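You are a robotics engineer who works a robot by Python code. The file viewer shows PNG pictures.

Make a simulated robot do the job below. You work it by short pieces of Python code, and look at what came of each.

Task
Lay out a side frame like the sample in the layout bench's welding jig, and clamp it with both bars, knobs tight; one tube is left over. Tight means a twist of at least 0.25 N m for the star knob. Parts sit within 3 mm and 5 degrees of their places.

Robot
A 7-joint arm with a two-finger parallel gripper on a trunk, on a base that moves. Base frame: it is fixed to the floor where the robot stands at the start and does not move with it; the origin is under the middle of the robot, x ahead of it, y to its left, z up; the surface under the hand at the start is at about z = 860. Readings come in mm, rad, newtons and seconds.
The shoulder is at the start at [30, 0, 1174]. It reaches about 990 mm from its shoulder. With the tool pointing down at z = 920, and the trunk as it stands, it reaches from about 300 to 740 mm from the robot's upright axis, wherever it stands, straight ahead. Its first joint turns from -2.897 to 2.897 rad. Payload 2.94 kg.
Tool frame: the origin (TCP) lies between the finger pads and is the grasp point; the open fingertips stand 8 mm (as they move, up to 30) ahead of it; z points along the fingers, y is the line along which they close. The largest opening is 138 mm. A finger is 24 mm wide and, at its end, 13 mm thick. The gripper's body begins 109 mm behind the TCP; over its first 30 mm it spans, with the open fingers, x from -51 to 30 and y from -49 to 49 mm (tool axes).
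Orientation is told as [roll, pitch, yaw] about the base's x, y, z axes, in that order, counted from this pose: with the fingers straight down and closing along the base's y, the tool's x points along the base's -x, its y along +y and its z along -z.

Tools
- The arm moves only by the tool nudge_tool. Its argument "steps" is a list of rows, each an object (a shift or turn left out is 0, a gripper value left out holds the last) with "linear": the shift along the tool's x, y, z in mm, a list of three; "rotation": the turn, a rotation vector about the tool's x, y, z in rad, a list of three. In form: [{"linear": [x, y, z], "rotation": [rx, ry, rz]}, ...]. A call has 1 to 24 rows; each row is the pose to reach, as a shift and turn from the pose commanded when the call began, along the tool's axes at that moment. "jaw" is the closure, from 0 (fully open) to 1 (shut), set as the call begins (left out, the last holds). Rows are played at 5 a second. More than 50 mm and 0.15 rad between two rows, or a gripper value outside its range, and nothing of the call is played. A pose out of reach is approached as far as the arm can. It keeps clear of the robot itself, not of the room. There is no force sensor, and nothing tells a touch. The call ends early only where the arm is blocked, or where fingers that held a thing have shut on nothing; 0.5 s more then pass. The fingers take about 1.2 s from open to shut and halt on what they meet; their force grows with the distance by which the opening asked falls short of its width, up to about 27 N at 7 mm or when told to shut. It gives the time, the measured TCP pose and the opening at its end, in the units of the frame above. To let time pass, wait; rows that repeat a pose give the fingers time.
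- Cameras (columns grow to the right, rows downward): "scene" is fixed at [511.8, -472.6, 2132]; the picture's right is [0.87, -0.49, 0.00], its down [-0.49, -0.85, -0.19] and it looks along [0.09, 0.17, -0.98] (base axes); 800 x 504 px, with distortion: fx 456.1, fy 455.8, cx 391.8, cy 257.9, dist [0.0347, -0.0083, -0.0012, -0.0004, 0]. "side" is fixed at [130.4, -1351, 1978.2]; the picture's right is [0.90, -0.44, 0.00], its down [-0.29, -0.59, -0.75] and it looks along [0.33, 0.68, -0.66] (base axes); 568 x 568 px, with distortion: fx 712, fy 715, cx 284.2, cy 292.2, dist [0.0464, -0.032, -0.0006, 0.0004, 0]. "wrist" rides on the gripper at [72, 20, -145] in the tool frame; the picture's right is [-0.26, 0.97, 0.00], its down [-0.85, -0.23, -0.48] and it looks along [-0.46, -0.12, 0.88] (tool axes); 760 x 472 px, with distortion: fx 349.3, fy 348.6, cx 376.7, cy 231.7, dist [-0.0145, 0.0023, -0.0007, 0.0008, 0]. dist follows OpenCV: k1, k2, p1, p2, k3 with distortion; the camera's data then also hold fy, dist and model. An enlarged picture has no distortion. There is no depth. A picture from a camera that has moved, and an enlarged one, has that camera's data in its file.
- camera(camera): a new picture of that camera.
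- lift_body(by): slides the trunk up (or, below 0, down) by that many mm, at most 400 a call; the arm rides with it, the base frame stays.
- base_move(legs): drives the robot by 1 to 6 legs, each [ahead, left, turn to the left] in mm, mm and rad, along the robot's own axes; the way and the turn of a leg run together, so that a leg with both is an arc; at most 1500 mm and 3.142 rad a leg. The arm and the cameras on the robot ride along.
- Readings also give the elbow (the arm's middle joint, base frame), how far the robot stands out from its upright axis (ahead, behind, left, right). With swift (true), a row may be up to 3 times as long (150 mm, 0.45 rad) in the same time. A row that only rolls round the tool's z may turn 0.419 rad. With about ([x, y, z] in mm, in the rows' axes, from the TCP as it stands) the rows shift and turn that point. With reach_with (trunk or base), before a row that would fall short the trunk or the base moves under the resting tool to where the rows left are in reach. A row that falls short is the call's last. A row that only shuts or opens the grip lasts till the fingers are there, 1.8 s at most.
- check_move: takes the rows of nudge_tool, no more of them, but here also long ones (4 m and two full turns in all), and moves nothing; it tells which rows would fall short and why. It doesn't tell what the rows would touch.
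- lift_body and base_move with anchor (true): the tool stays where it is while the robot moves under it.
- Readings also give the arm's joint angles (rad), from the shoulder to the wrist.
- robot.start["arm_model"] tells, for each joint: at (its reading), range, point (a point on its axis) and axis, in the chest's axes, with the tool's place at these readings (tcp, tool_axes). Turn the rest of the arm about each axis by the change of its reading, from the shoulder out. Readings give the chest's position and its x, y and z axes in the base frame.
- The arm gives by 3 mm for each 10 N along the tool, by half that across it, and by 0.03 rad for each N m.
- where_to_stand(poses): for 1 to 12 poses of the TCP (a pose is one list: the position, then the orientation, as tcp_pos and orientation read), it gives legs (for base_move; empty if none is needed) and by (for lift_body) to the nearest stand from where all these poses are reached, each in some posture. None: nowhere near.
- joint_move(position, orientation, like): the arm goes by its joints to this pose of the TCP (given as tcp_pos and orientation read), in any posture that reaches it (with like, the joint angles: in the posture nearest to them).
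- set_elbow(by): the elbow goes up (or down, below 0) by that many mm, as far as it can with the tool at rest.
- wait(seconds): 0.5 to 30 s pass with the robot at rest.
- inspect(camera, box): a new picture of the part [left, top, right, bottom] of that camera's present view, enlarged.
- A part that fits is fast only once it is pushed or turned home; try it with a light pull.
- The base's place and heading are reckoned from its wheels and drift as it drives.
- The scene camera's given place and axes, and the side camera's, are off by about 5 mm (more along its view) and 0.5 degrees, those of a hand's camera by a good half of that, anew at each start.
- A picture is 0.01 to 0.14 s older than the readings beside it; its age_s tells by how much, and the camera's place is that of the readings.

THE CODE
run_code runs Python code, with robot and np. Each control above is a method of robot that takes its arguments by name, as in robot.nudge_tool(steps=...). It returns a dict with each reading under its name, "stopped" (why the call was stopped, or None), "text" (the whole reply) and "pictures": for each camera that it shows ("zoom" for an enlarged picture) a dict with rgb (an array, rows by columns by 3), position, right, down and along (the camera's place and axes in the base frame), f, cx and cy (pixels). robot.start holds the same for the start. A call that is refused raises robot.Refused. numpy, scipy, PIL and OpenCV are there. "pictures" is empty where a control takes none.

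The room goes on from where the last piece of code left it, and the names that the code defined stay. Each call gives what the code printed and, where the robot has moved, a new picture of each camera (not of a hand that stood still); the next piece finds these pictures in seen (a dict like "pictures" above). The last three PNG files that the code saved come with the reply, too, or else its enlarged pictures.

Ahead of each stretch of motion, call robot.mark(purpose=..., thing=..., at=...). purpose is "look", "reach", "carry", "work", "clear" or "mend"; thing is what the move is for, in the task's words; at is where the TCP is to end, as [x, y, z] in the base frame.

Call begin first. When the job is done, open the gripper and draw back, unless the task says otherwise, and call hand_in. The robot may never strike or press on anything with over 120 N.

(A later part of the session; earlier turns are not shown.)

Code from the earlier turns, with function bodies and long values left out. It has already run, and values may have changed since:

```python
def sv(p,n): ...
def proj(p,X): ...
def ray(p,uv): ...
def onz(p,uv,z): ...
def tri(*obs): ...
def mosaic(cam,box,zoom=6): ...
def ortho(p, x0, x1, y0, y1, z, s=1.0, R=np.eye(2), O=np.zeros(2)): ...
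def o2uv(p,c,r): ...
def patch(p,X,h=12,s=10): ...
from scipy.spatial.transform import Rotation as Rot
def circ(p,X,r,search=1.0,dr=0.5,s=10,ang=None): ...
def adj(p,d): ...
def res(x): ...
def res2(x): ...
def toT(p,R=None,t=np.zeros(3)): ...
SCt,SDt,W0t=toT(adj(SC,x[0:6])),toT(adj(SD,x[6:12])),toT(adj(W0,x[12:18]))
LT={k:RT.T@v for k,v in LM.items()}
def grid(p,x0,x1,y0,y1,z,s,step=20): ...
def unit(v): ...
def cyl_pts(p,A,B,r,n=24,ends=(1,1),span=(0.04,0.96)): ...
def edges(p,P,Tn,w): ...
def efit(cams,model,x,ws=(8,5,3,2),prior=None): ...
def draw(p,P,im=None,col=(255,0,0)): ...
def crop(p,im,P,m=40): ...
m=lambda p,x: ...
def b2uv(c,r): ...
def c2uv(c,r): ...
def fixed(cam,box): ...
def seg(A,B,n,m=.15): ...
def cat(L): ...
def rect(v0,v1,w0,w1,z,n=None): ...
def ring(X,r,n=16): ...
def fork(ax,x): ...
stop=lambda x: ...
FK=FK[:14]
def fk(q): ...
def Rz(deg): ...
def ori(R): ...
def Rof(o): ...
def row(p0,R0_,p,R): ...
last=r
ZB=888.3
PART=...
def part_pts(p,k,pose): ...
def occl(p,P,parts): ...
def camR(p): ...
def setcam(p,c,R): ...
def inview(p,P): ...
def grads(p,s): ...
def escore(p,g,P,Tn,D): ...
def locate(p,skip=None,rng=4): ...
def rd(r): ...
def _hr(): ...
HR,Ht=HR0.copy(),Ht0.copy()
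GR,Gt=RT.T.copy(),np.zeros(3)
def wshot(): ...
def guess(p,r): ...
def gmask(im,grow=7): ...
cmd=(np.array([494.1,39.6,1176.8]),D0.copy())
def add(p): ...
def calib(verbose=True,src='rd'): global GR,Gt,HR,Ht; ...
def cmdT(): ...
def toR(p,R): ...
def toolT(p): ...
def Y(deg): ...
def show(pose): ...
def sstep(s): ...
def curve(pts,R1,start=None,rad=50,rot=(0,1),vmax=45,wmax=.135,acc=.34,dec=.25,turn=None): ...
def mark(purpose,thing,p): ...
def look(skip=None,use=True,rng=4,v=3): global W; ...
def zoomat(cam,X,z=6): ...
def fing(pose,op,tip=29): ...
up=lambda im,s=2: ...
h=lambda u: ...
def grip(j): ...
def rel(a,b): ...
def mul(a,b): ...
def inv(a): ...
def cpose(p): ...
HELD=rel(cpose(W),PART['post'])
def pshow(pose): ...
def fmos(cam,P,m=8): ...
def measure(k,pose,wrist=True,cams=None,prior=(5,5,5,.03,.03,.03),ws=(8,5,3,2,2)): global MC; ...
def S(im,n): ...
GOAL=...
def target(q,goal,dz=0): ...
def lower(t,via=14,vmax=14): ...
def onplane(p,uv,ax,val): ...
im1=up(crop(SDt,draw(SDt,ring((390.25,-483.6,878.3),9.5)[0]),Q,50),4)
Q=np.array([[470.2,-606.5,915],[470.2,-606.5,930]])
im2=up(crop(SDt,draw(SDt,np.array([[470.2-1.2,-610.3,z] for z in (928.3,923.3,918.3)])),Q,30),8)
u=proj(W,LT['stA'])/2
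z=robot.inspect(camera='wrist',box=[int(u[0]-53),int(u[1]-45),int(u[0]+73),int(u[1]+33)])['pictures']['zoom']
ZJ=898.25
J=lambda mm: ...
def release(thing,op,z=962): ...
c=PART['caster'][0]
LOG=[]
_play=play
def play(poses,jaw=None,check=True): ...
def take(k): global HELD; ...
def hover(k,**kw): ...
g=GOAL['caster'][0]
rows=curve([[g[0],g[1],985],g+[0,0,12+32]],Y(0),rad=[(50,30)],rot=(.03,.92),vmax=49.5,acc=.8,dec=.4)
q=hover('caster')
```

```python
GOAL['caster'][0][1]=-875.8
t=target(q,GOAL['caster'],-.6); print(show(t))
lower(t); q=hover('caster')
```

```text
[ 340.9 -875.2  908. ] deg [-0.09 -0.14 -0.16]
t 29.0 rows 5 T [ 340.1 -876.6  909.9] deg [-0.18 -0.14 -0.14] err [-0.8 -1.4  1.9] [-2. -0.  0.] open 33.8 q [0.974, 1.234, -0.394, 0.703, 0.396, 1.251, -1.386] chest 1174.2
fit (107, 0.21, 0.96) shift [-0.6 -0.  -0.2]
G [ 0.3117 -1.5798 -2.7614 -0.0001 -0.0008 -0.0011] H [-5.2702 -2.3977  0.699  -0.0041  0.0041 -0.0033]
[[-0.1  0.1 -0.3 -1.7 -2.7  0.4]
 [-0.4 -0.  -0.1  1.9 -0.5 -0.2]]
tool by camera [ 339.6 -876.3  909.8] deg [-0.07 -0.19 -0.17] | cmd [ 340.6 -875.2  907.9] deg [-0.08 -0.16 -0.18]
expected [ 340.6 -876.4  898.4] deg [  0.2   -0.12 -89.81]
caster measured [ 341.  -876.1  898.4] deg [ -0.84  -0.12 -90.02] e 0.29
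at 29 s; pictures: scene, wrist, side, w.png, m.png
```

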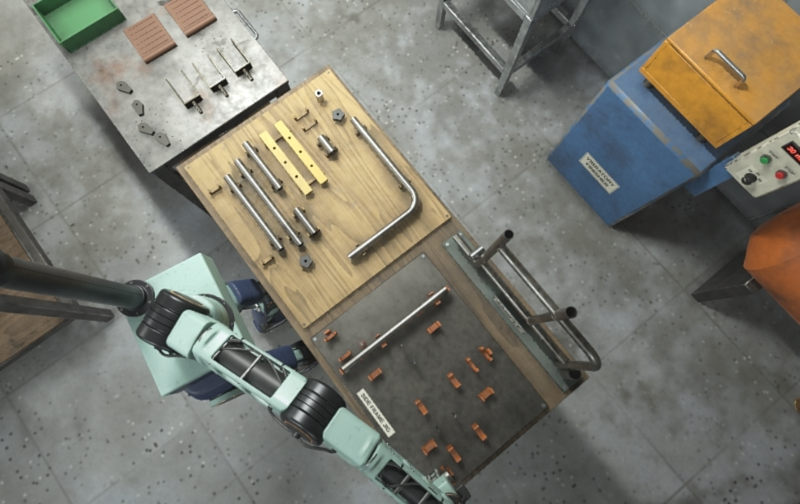

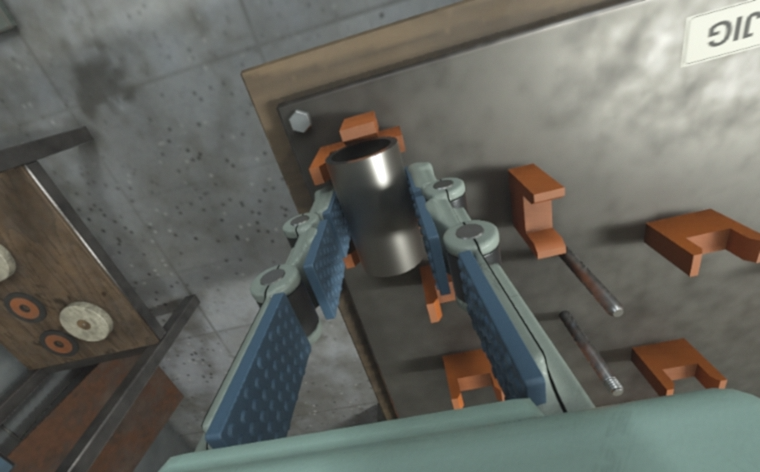

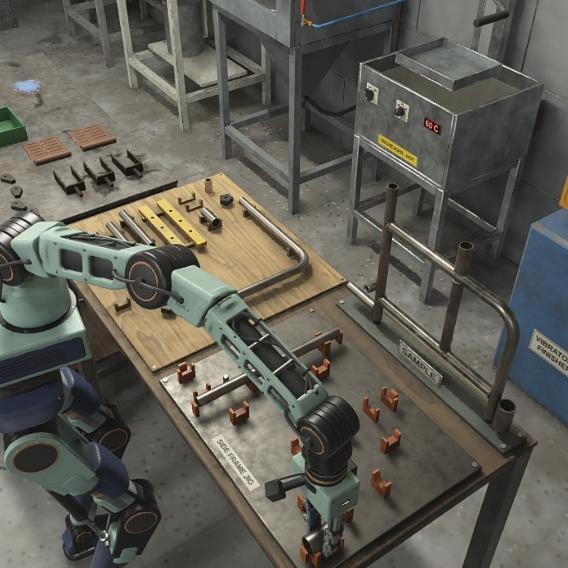

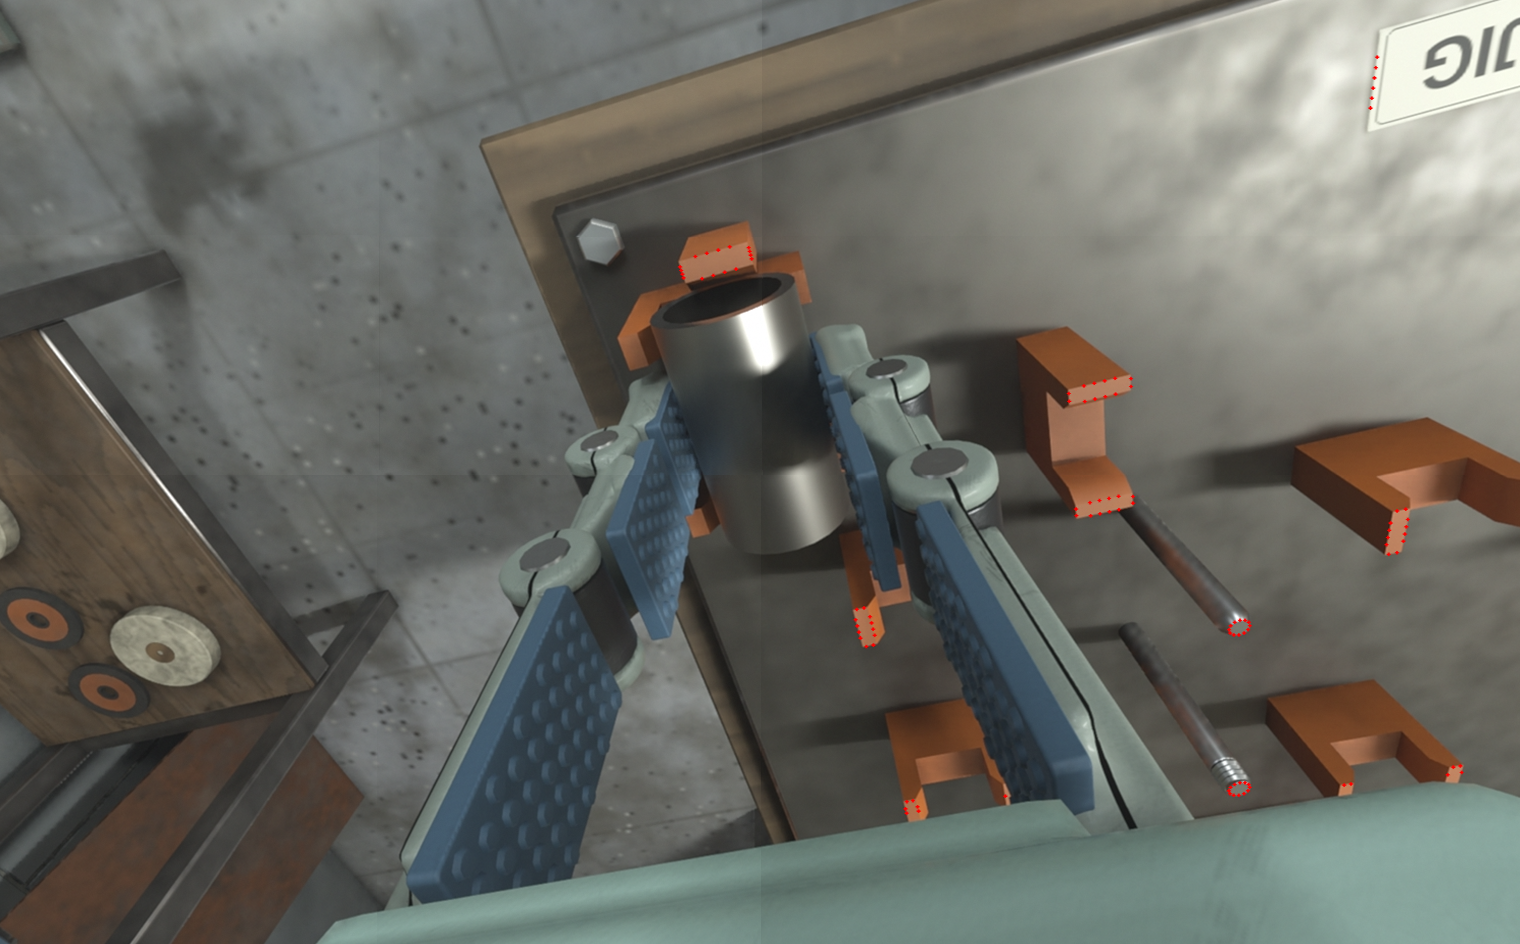

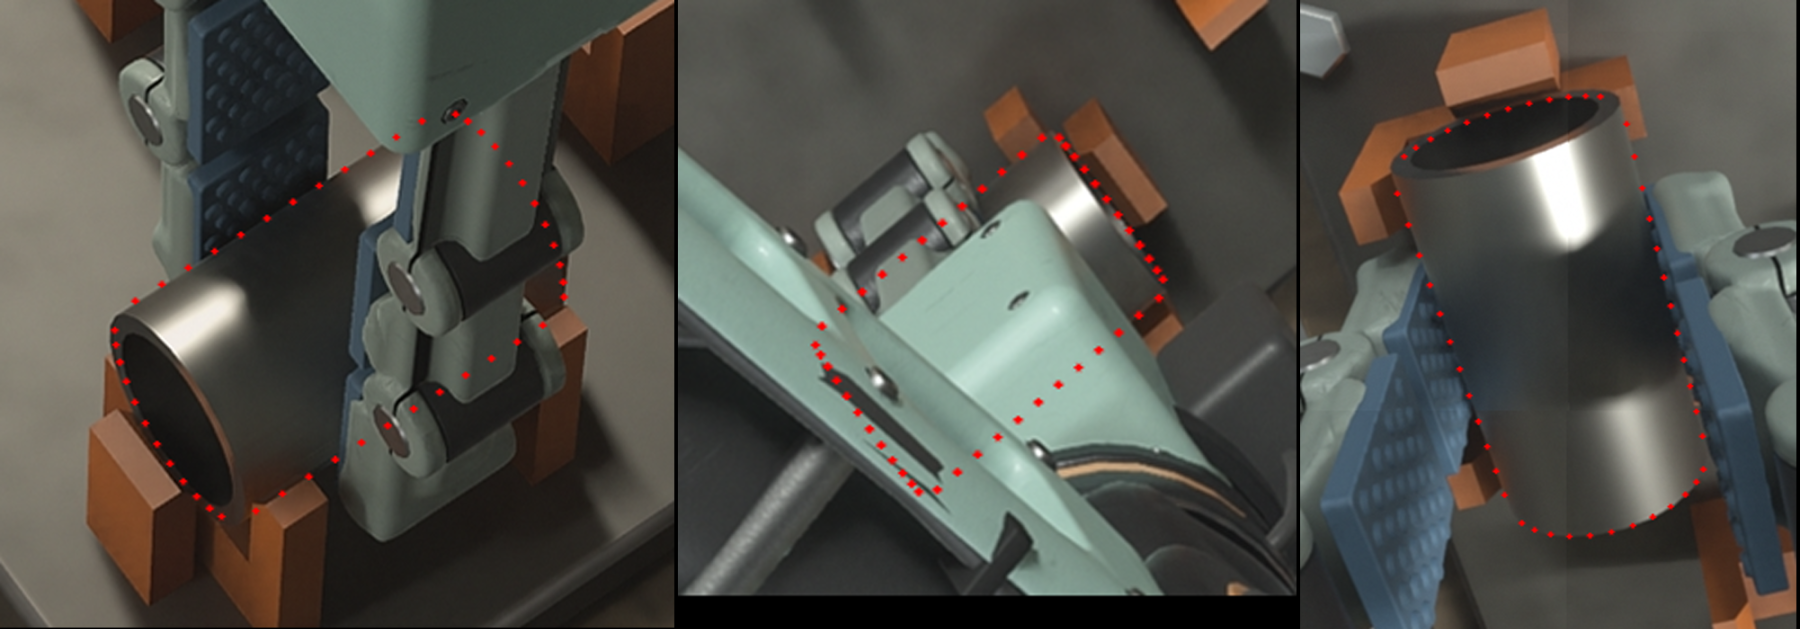

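```python
PART['caster']=(np.array([340.8,-875.9,ZJ]),Rz(-90))
release('thick short tube (caster socket)',44,z=970)
def approach(thing,c,R,op,via=None,zt=985):
    mark('reach',thing,c); p=cmdT()[0]; first=np.array(via if via is not None else c[:2],float)
    d=unit(first[:2]-p[:2])
    pts=[[p[0]+15*d[0],p[1]+15*d[1],zt]]+([[via[0],via[1],zt]] if via is not None else [])+[[c[0],c[1],zt],c]
    rows=curve(pts,R,rad=[(15,50)]+([(200,200)] if via is not None else [])+[(70,35)],rot=(.03,.85),acc=.6,dec=.22,vmax=48)
    print(len(rows)); 
    if len(rows)>24:
        rows=curve(pts[:-1]+[[c[0],c[1],c[2]+45]],R,rad=[(15,50)]+([(200,200)] if via is not None else [])+[(70,35)],rot=(.03,.9),acc=.7,dec=.4,vmax=49.5); print(len(rows))
        play(rows,jaw=None if op is None else J(op)); play(curve([c],R,vmax=25,acc=.5,dec=.35))
    else: play(rows,jaw=None if op is None else J(op))
c=np.array([765.2,-170.0,ZB+11])
approach('bent tube',c,Y(90),None)
take('L')
```

```text
t 29.8 rows 1 T [ 340.4 -876.6  907.9] deg [-0.18 -0.16 -0.15] err [-0.2 -1.5 -0. ] [-2. -0.  0.] open 43.8 q [0.972, 1.236, -0.394, 0.707, 0.396, 1.248, -1.386] chest 1174.2
t 30.9 rows 3 T [ 340.7 -876.8  969.5] deg [-0.29 -0.04 -0.15] err [ 0.  -1.6 -0.5] [-4.  2.  0.] open 43.8 q [0.977, 1.164, -0.398, 0.668, 0.375, 1.353, -1.37] chest 1174.1
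21
t 35.5 rows 21 T [ 765.1 -171.2  898.1] deg [ 0.19 -0.11 89.91] err [-0.1 -1.2 -1.2] [ 2.  3. -1.] open 43.8 q [-0.241, 1.04, -0.031, 1.084, 0.035, 1.021, -1.511] chest 1174.3
t 36.2 rows 1 T [ 765.3 -171.1  898.2] deg [ 0.07 -0.11 89.91] err [ 0.1 -1.1 -1.1] [ 2.  1. -1.] open 21.6 q [-0.241, 1.038, -0.031, 1.086, 0.035, 1.019, -1.511] chest 1174.3
fit (75, 0.07, 1.0) shift [-1.4  0.4  0.2]
G [ 0.2503 -1.4971 -2.7106 -0.     -0.0008 -0.0012] H [-5.4697 -2.2821  0.7145 -0.0039  0.004  -0.0033]
[[-0.3 -0.1 -0.   2.  -0.3 -0. ]
 [-1.1  0.3  0.2  2.1 -3.2 -1.7]]
tool by camera [ 764.6 -170.6  898.7] deg [-0.12 -0.24 89.81] | cmd [ 765.1 -170.1  899.4] deg [-0.   -0.01 89.99]
in tool [100.8  -0.9  10. ]
at 36 s; pictures: scene, wrist, side, w.png
```

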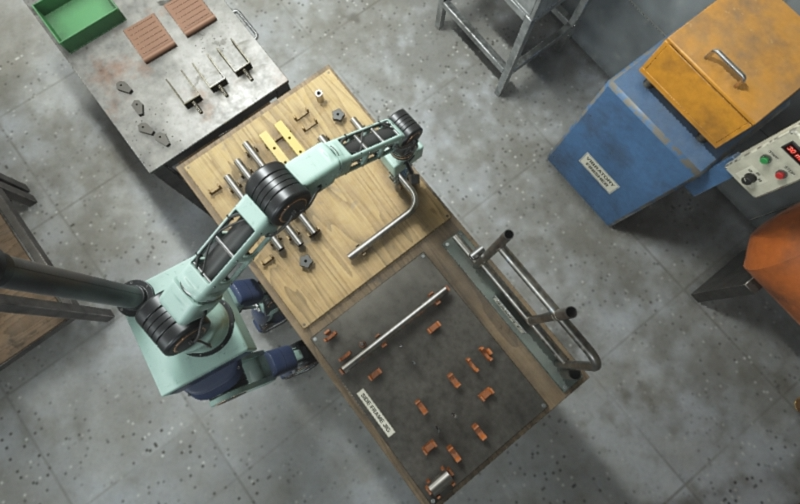

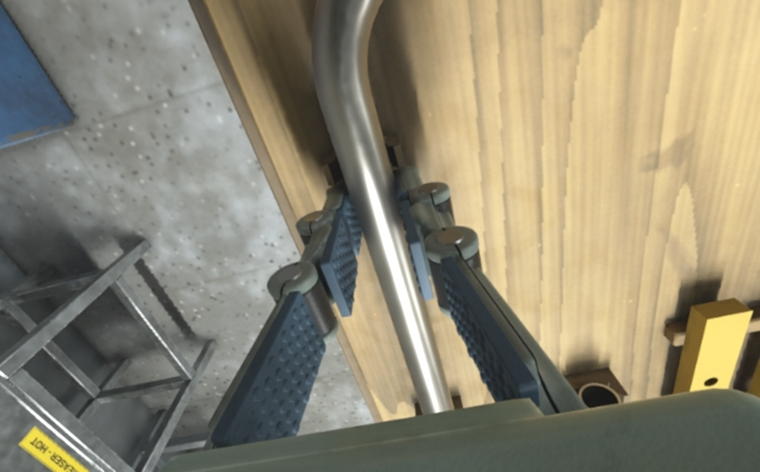

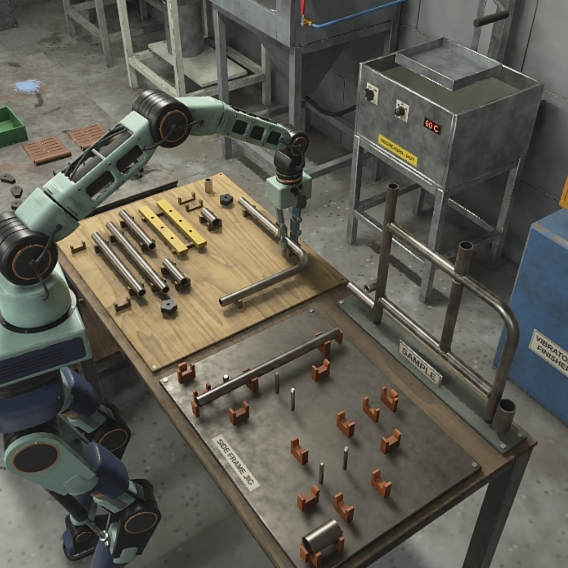

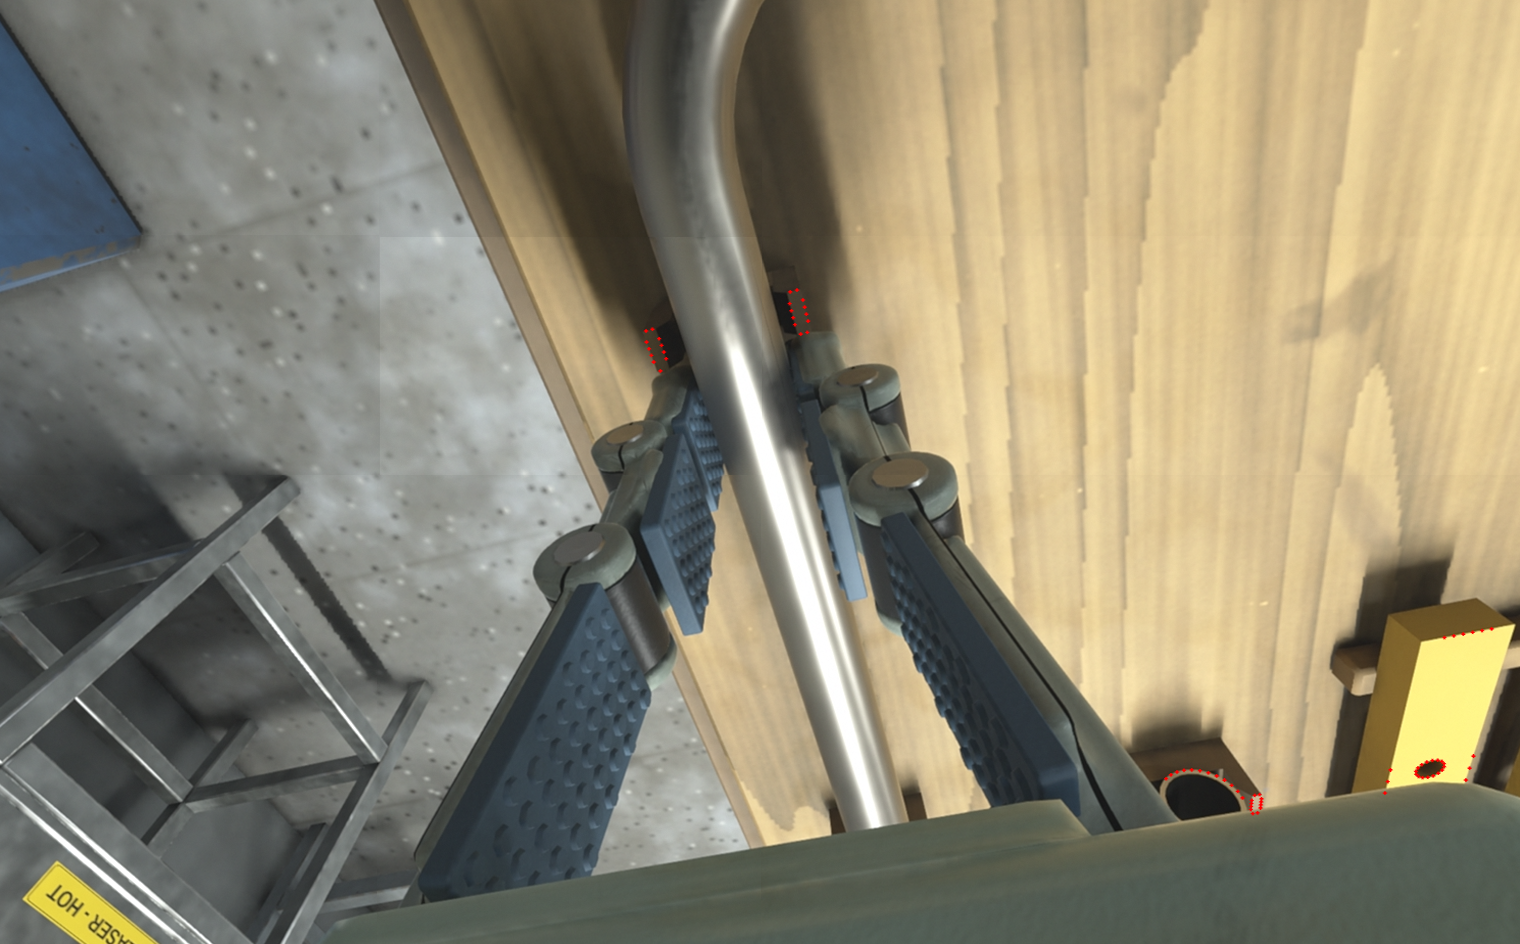

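```python
g=GOAL['L'][0]+[0,100.8,10]
mark('carry','bent tube',g)
play(curve([c+[0,0,45]],Y(90),vmax=16,acc=.34,dec=.6))
t,R=rd(last); q=mul(mul((GR@t+Gt,GR@R),(Ht,HR)),HELD); print(pshow(q))
q=measure('L',q,wrist=False,ws=(14,8,5,3,2),prior=(5,5,5,.1,.1,.1))
```

```text
t 38.3 rows 5 T [ 764.1 -171.7  944.1] deg [ 0.01 -0.11 89.79] err [-1.1 -1.7 -0.2] [ 2.  0. -4.] open 21.4 q [-0.241, 0.974, -0.028, 1.077, 0.028, 1.093, -1.506] chest 1174.3
[ 764.7 -272.5  933.9] deg [-0.12  0.13 -0.02]
L measured [ 764.8 -271.7  932.7] deg [ 0.03 -1.14 -0.07] e 0.24
at 38 s; pictures: scene, wrist, side, m.png
```

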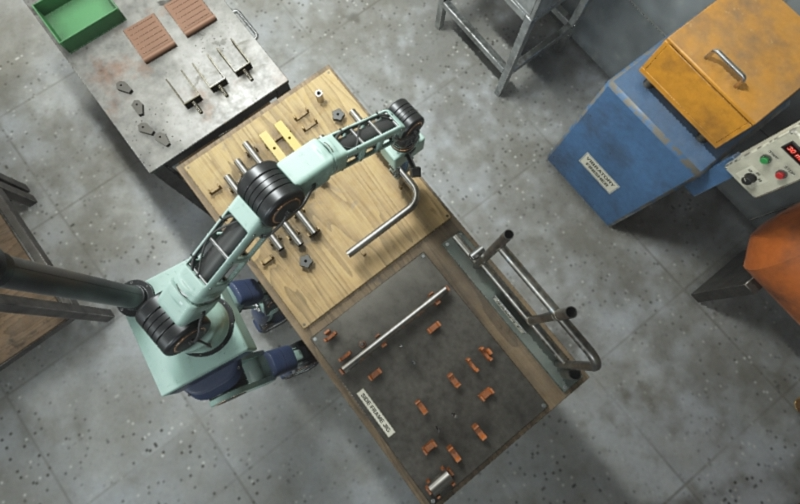

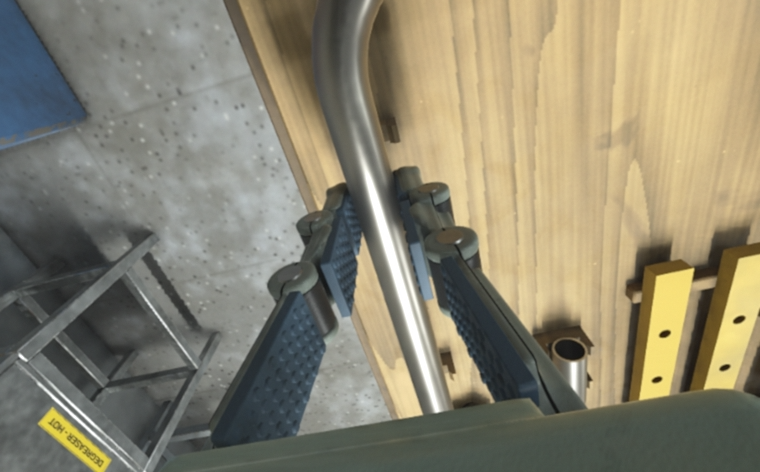

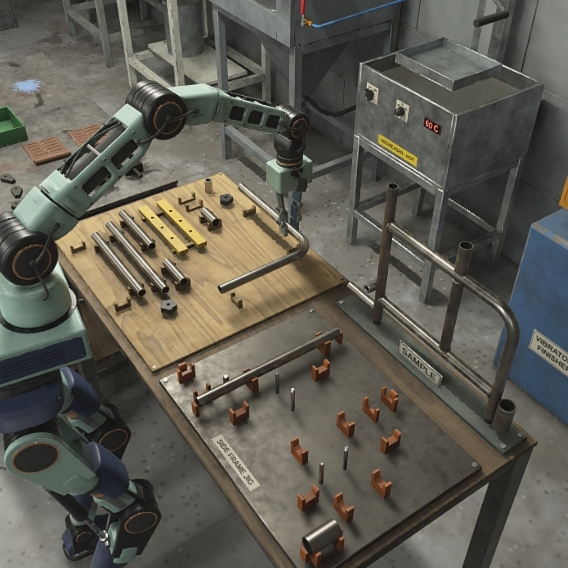

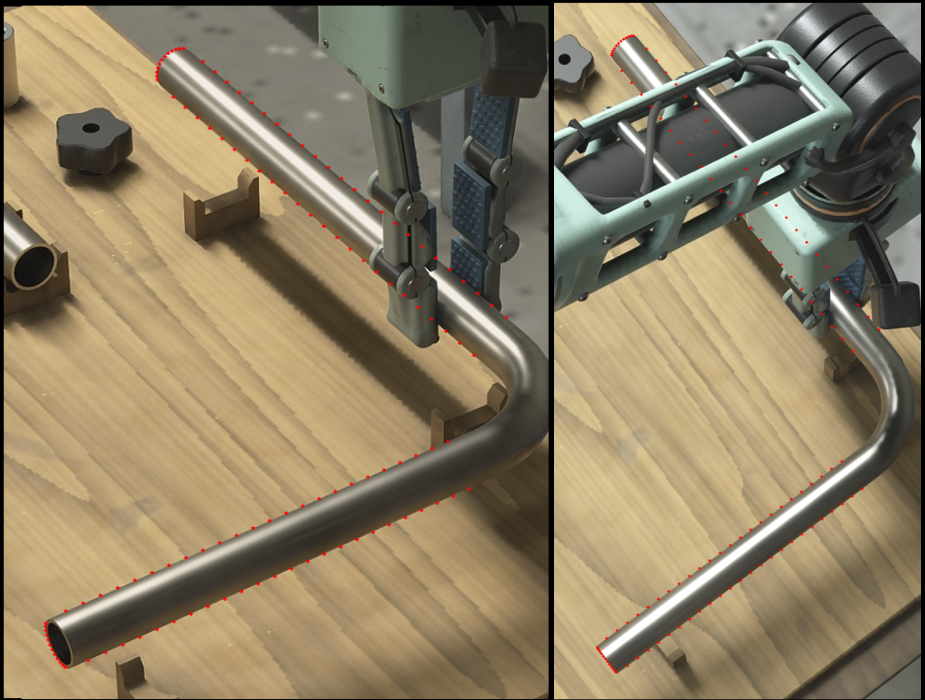

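```python
t,R=rd(last); HELD=rel(mul((GR@t+Gt,GR@R),(Ht,HR)),q)
Rl=Rot.from_euler('y',1.2,degrees=True).as_matrix()@Y(90)
play(curve([[745,-190,985],[635,-380,985],[g[0],g[1],985],g+[0,0,36]],Rl,rad=[(40,60),(100,150),(70,30)],vmax=40,acc=.25,dec=.2))
q=hover('L',ws=(14,8,5,3,2),prior=(5,5,5,.1,.1,.1))
```

```text
t 42.9 rows 20 T [ 568.1 -746.1  944.7] deg [ 1.33  0.   89.91] err [-2.1 -0.4  0.4] [-0.  2. -2.] open 21.7 q [0.691, 1.19, -0.07, 0.644, 0.047, 1.325, -2.449] chest 1174.0
fit (225, 0.25, 0.85) shift [ 1.6 -1.  -0.7]
G [-0.0903 -1.3656 -2.8106  0.0002 -0.0005 -0.0005] H [-5.0275 -2.4474  0.4792 -0.0037  0.0039 -0.0027]
[[-1.5  0.3  0.3  1.8 -3.3 -1.8]
 [ 0.8 -0.9 -0.5  0.9  0.9  1.2]]
tool by camera [ 569.2 -746.4  943.8] deg [ 1.4  -0.07 90.02] | cmd [ 570.7 -745.3  943.8] deg [ 1.22 -0.01 90.04]
expected [ 570.2 -846.9  932.6] deg [-0.01  0.23  0.13]
L measured [ 568.8 -847.9  933.7] deg [-0.02 -0.32  0.01] e 0.25
at 43 s; pictures: scene, wrist, side, w.png, m.png
```

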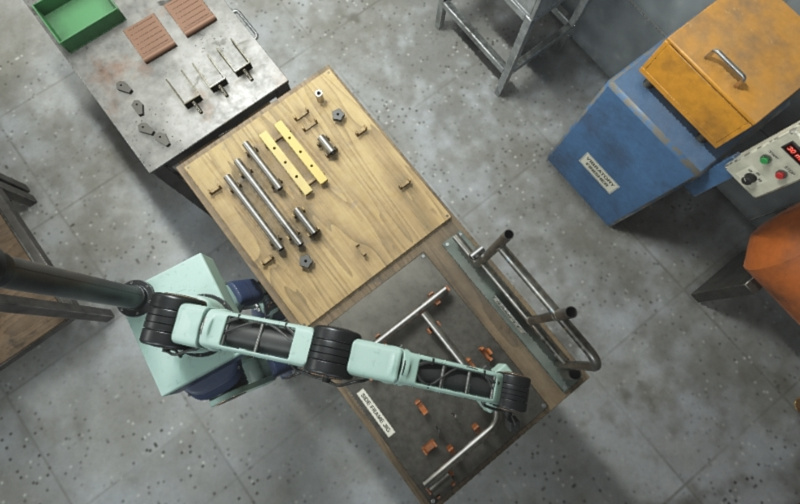

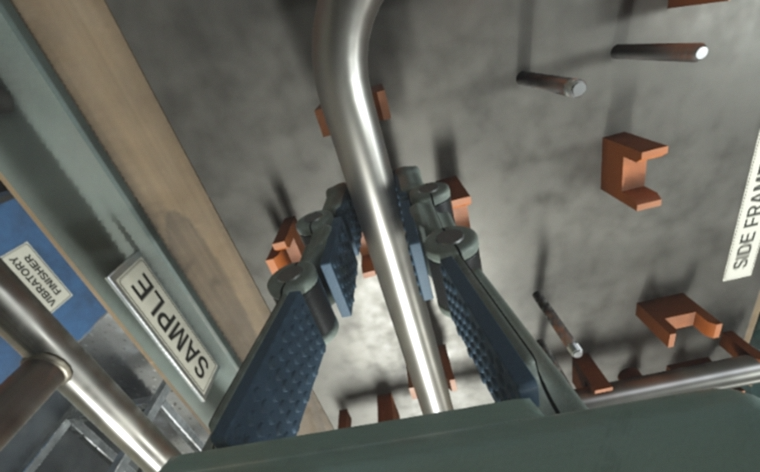

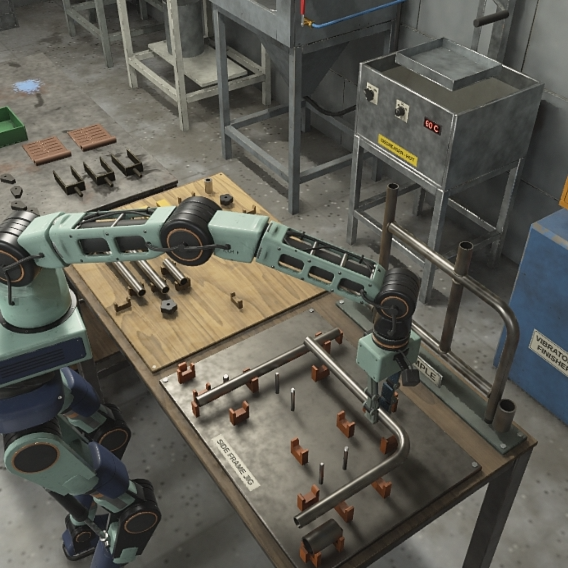

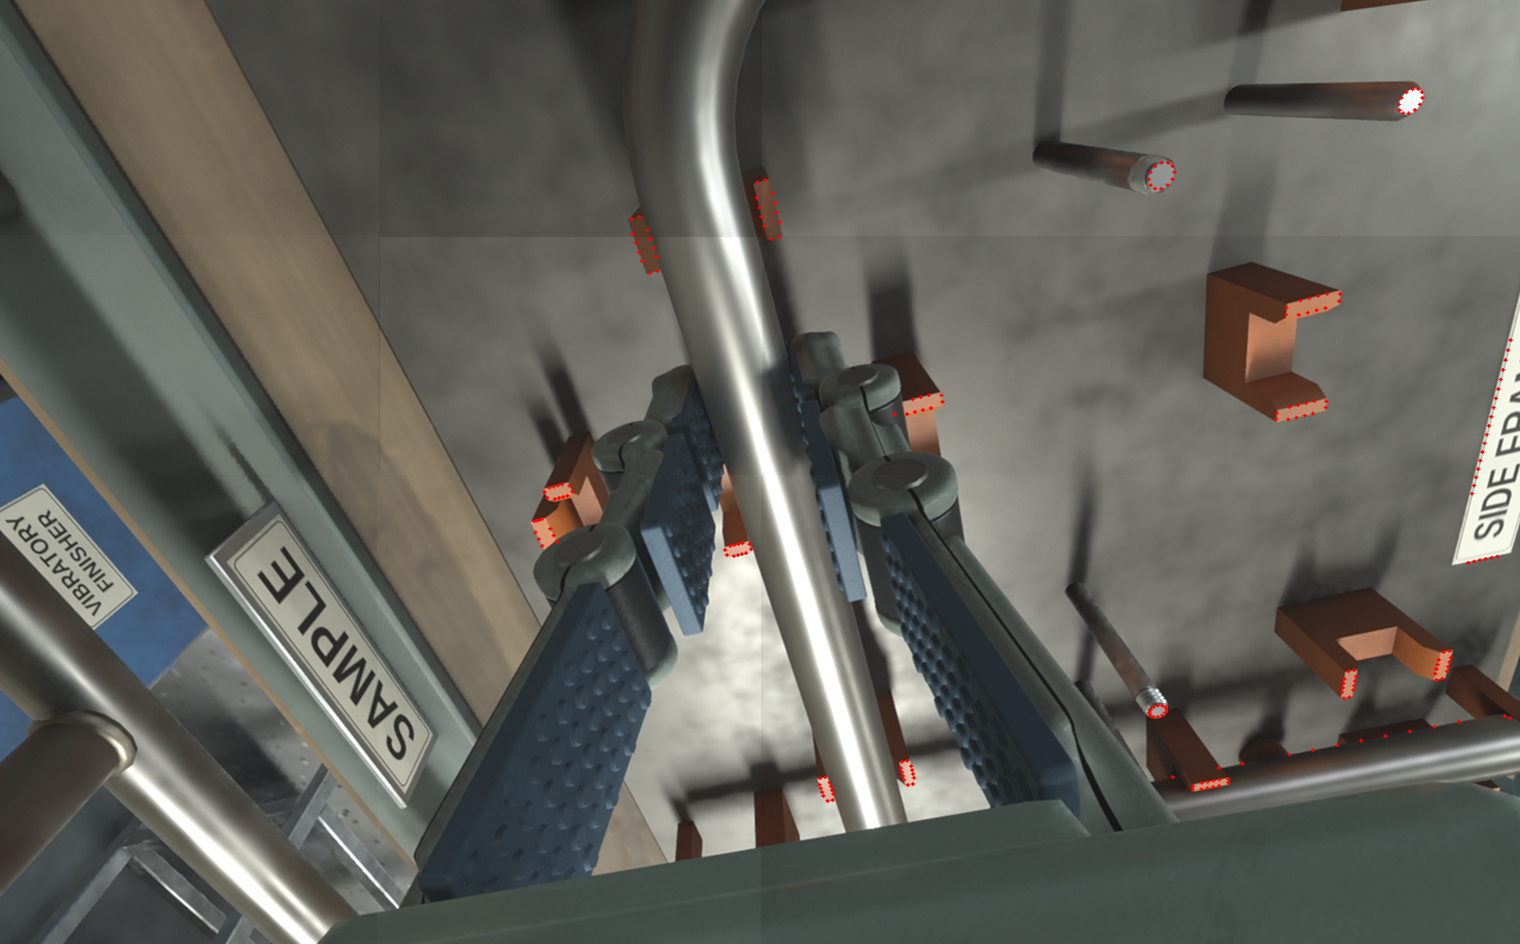

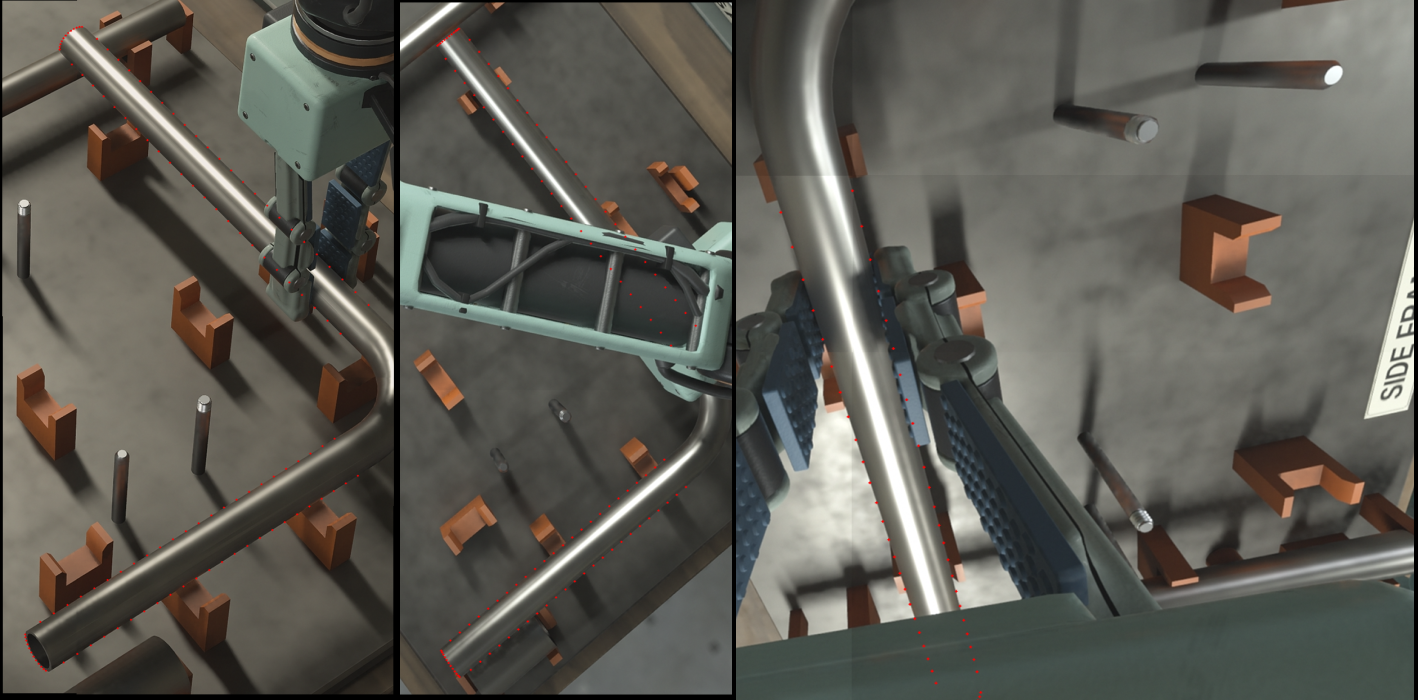

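```python
t=target(q,GOAL['L'],-.3); t=(t[0]+[-.4,-.4,0],t[1]); print(show(t))
lower(t,via=18,vmax=12); q=hover('L')
```

```text
[ 571.8 -744.4  908. ] deg [ 1.54 -0.03 90.03]
t 44.1 rows 5 T [ 571.4 -746.8  907.1] deg [ 1.69 -0.07 90.12] err [-0.4 -2.4 -0.9] [1. 3. 2.] open 21.7 q [0.686, 1.241, -0.068, 0.644, 0.042, 1.278, -2.442] chest 1174.1
fit (126, 0.22, 0.91) shift [-1.6  1.5  1.8]
G [ 0.3118 -1.5421 -2.6967 -0.0001 -0.0009 -0.0011] H [-5.4107 -2.3333  0.741  -0.0038  0.0041 -0.0031]
[[ 1.4 -1.  -0.8  1.3  1.2  1.4]
 [-0.9  1.4  1.6 -1.7 -3.3 -2.1]]
tool by camera [ 570.7 -746.   909.1] deg [ 1.48  0.04 89.97] | cmd [ 571.4 -744.7  908.6] deg [ 1.52 -0.02 90.  ]
expected [ 571.5 -846.1  897.9] deg [-0.13  0.32  0.1 ]
L measured [ 570.1 -847.   898.8] deg [-0.07 -0.22  0.04] e 0.25
at 44 s; pictures: scene, wrist, side, w.png, m.png
```

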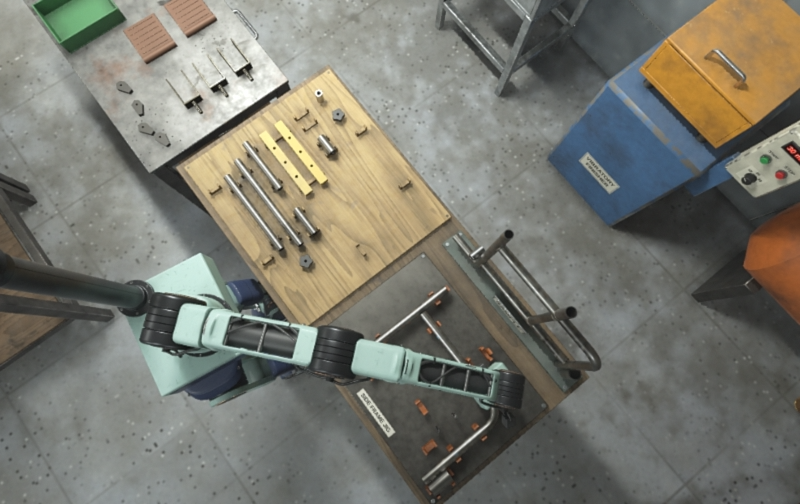

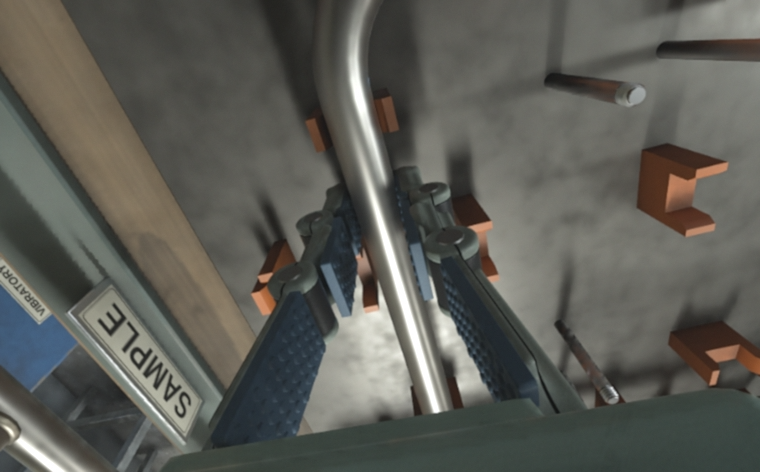

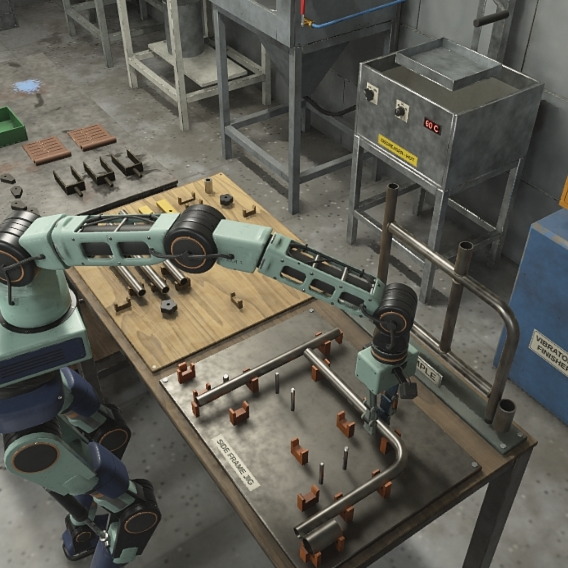

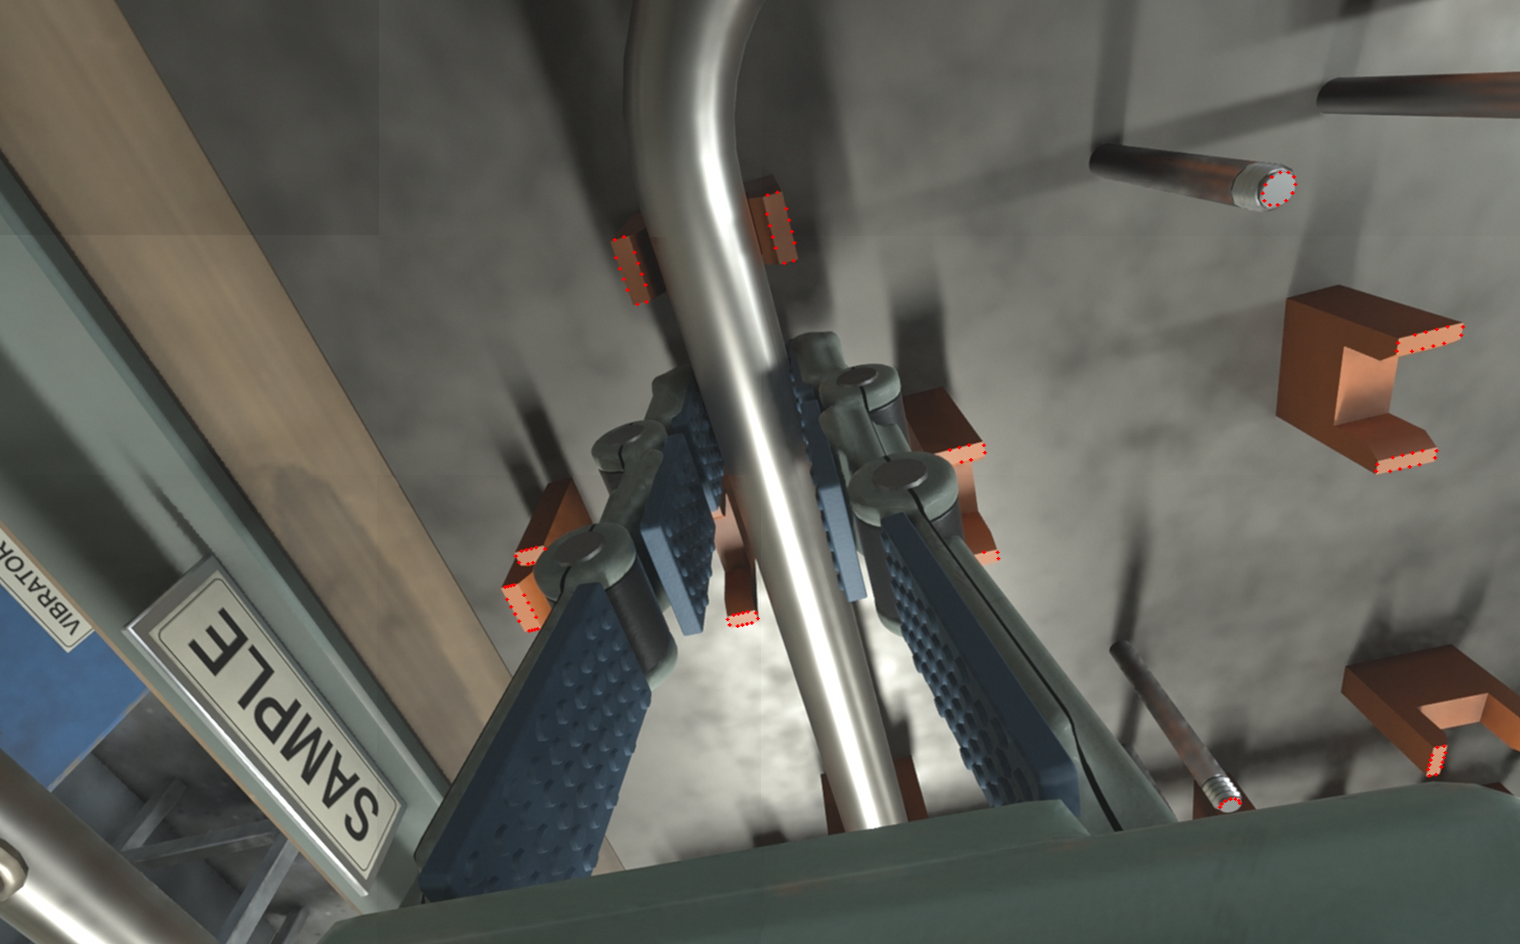

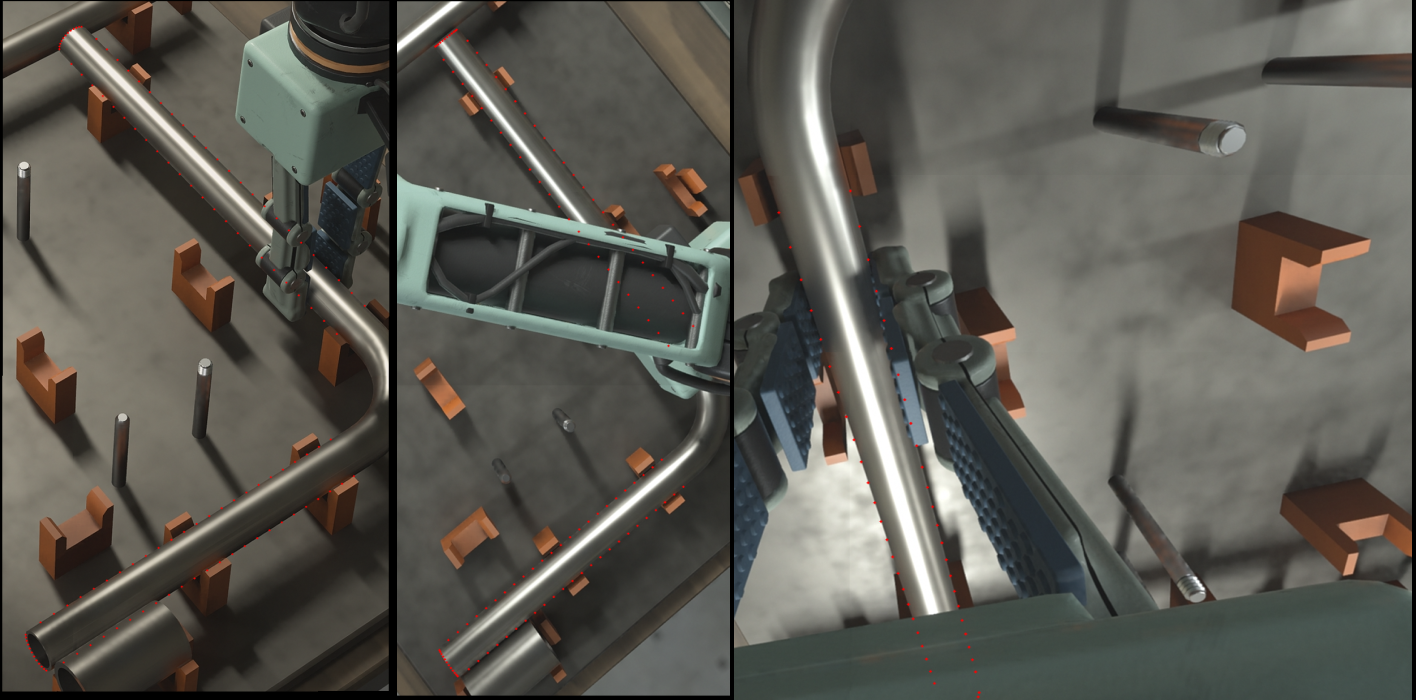

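```python
PART['L']=(np.array([570.15,-846.9,ZJ]),np.eye(3))
release('bent tube',37,z=965)
c=PART['rail'][0]+[0,0.7,12]
approach('314 mm tube (lower rail)',c,Y(90),None)
PART['L']=measure('L',PART['L'],wrist=False); PART['caster']=measure('caster',PART['caster'],wrist=False)
take('rail')
g=GOAL['rail'][0]+[0,0,12]
mark('carry','314 mm tube (lower rail)',g)
play(curve([[c[0],c[1],975],[455,-270,975],[g[0],g[1],975],g+[0,0,32]],Y(90),rad=[(45,50),(150,150),(60,30)]))
q=hover('rail')
```

```text
t 44.9 rows 1 T [ 570.7 -744.2  908. ] deg [ 1.67 -0.05 90.09] err [-0.7  0.5 -0.6] [1. 3. 2.] open 36.9 q [0.686, 1.241, -0.068, 0.649, 0.042, 1.274, -2.442] chest 1174.1
t 46.0 rows 3 T [ 571.3 -745.9  965. ] deg [ 1.67  0.06 90.09] err [-0.1 -1.3 -0. ] [-1.  3.  2.] open 36.9 q [0.688, 1.176, -0.065, 0.613, 0.035, 1.374, -2.44] chest 1174.0
20
t 50.9 rows 20 T [420.4  -0.1 901.4] deg [ 0.24 -0.11 89.92] err [0.2 0.5 1.1] [ 2.  4. -1.] open 36.9 q [-0.642, 0.473, 0.159, 2.244, -0.164, 0.436, -0.787] chest 1173.5
L measured [ 570.4 -846.8  897.9] deg [0.08 0.07 0.07] e 0.23
caster measured [ 339.7 -876.   898.3] deg [ -0.12   0.   -89.93] e 0.23
t 51.7 rows 1 T [420.3   0.  901.3] deg [ 0.24 -0.11 90.03] err [0.1 0.6 1. ] [2. 4. 1.] open 21.4 q [-0.642, 0.473, 0.159, 2.244, -0.164, 0.436, -0.787] chest 1173.5
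fit (432, 0.24, 0.93) shift [-0.1 -0.6  0.2]
G [ 0.4143 -1.594  -2.7172 -0.     -0.001  -0.001 ] H [-5.3637 -2.2822  0.7304 -0.0037  0.0042 -0.003 ]
[[-0.9  1.4  1.5 -1.6 -3.2 -2. ]
 [-0.1 -0.5  0.2 -0.8 -1.1 -0.9]]
tool by camera [420.5  -0.7 901.4] deg [ 0.17 -0.07 89.98] | cmd [420.2  -0.6 900.3] deg [-0. -0. 90.]
in tool [ 0.6  0.2 13.1]
t 56.2 rows 20 T [ 369.7 -677.4  942.9] deg [ 0.23 -0.11 90.03] err [-0.5 -0.9  0.6] [2. 4. 1.] open 21.4 q [0.831, 0.658, -0.133, 1.695, 0.11, 0.799, -2.731] chest 1173.5
fit (341, 0.24, 0.94) shift [-0.3 -0.  -0.2]
G [ 0.4328 -1.5383 -2.7347  0.     -0.001  -0.0011] H [-5.4052 -2.2443  0.7136 -0.0037  0.0041 -0.003 ]
[[-0.1 -0.5  0.2 -0.8 -1.  -0.8]
 [-0.2 -0.1 -0.1  0.6 -0.3 -0.7]]
tool by camera [ 369.6 -677.4  942.7] deg [ 0.21 -0.15 89.99] | cmd [ 370.1 -676.5  942.2] deg [-0.   -0.   89.99]
expected [ 369.3 -677.9  929.6] deg [0.08 0.04 0.01]
rail measured [ 369.  -678.3  930.3] deg [ 0.05  0.04 -0.01] e 0.24
at 56 s; pictures: scene, wrist, side, w.png, m.png
```

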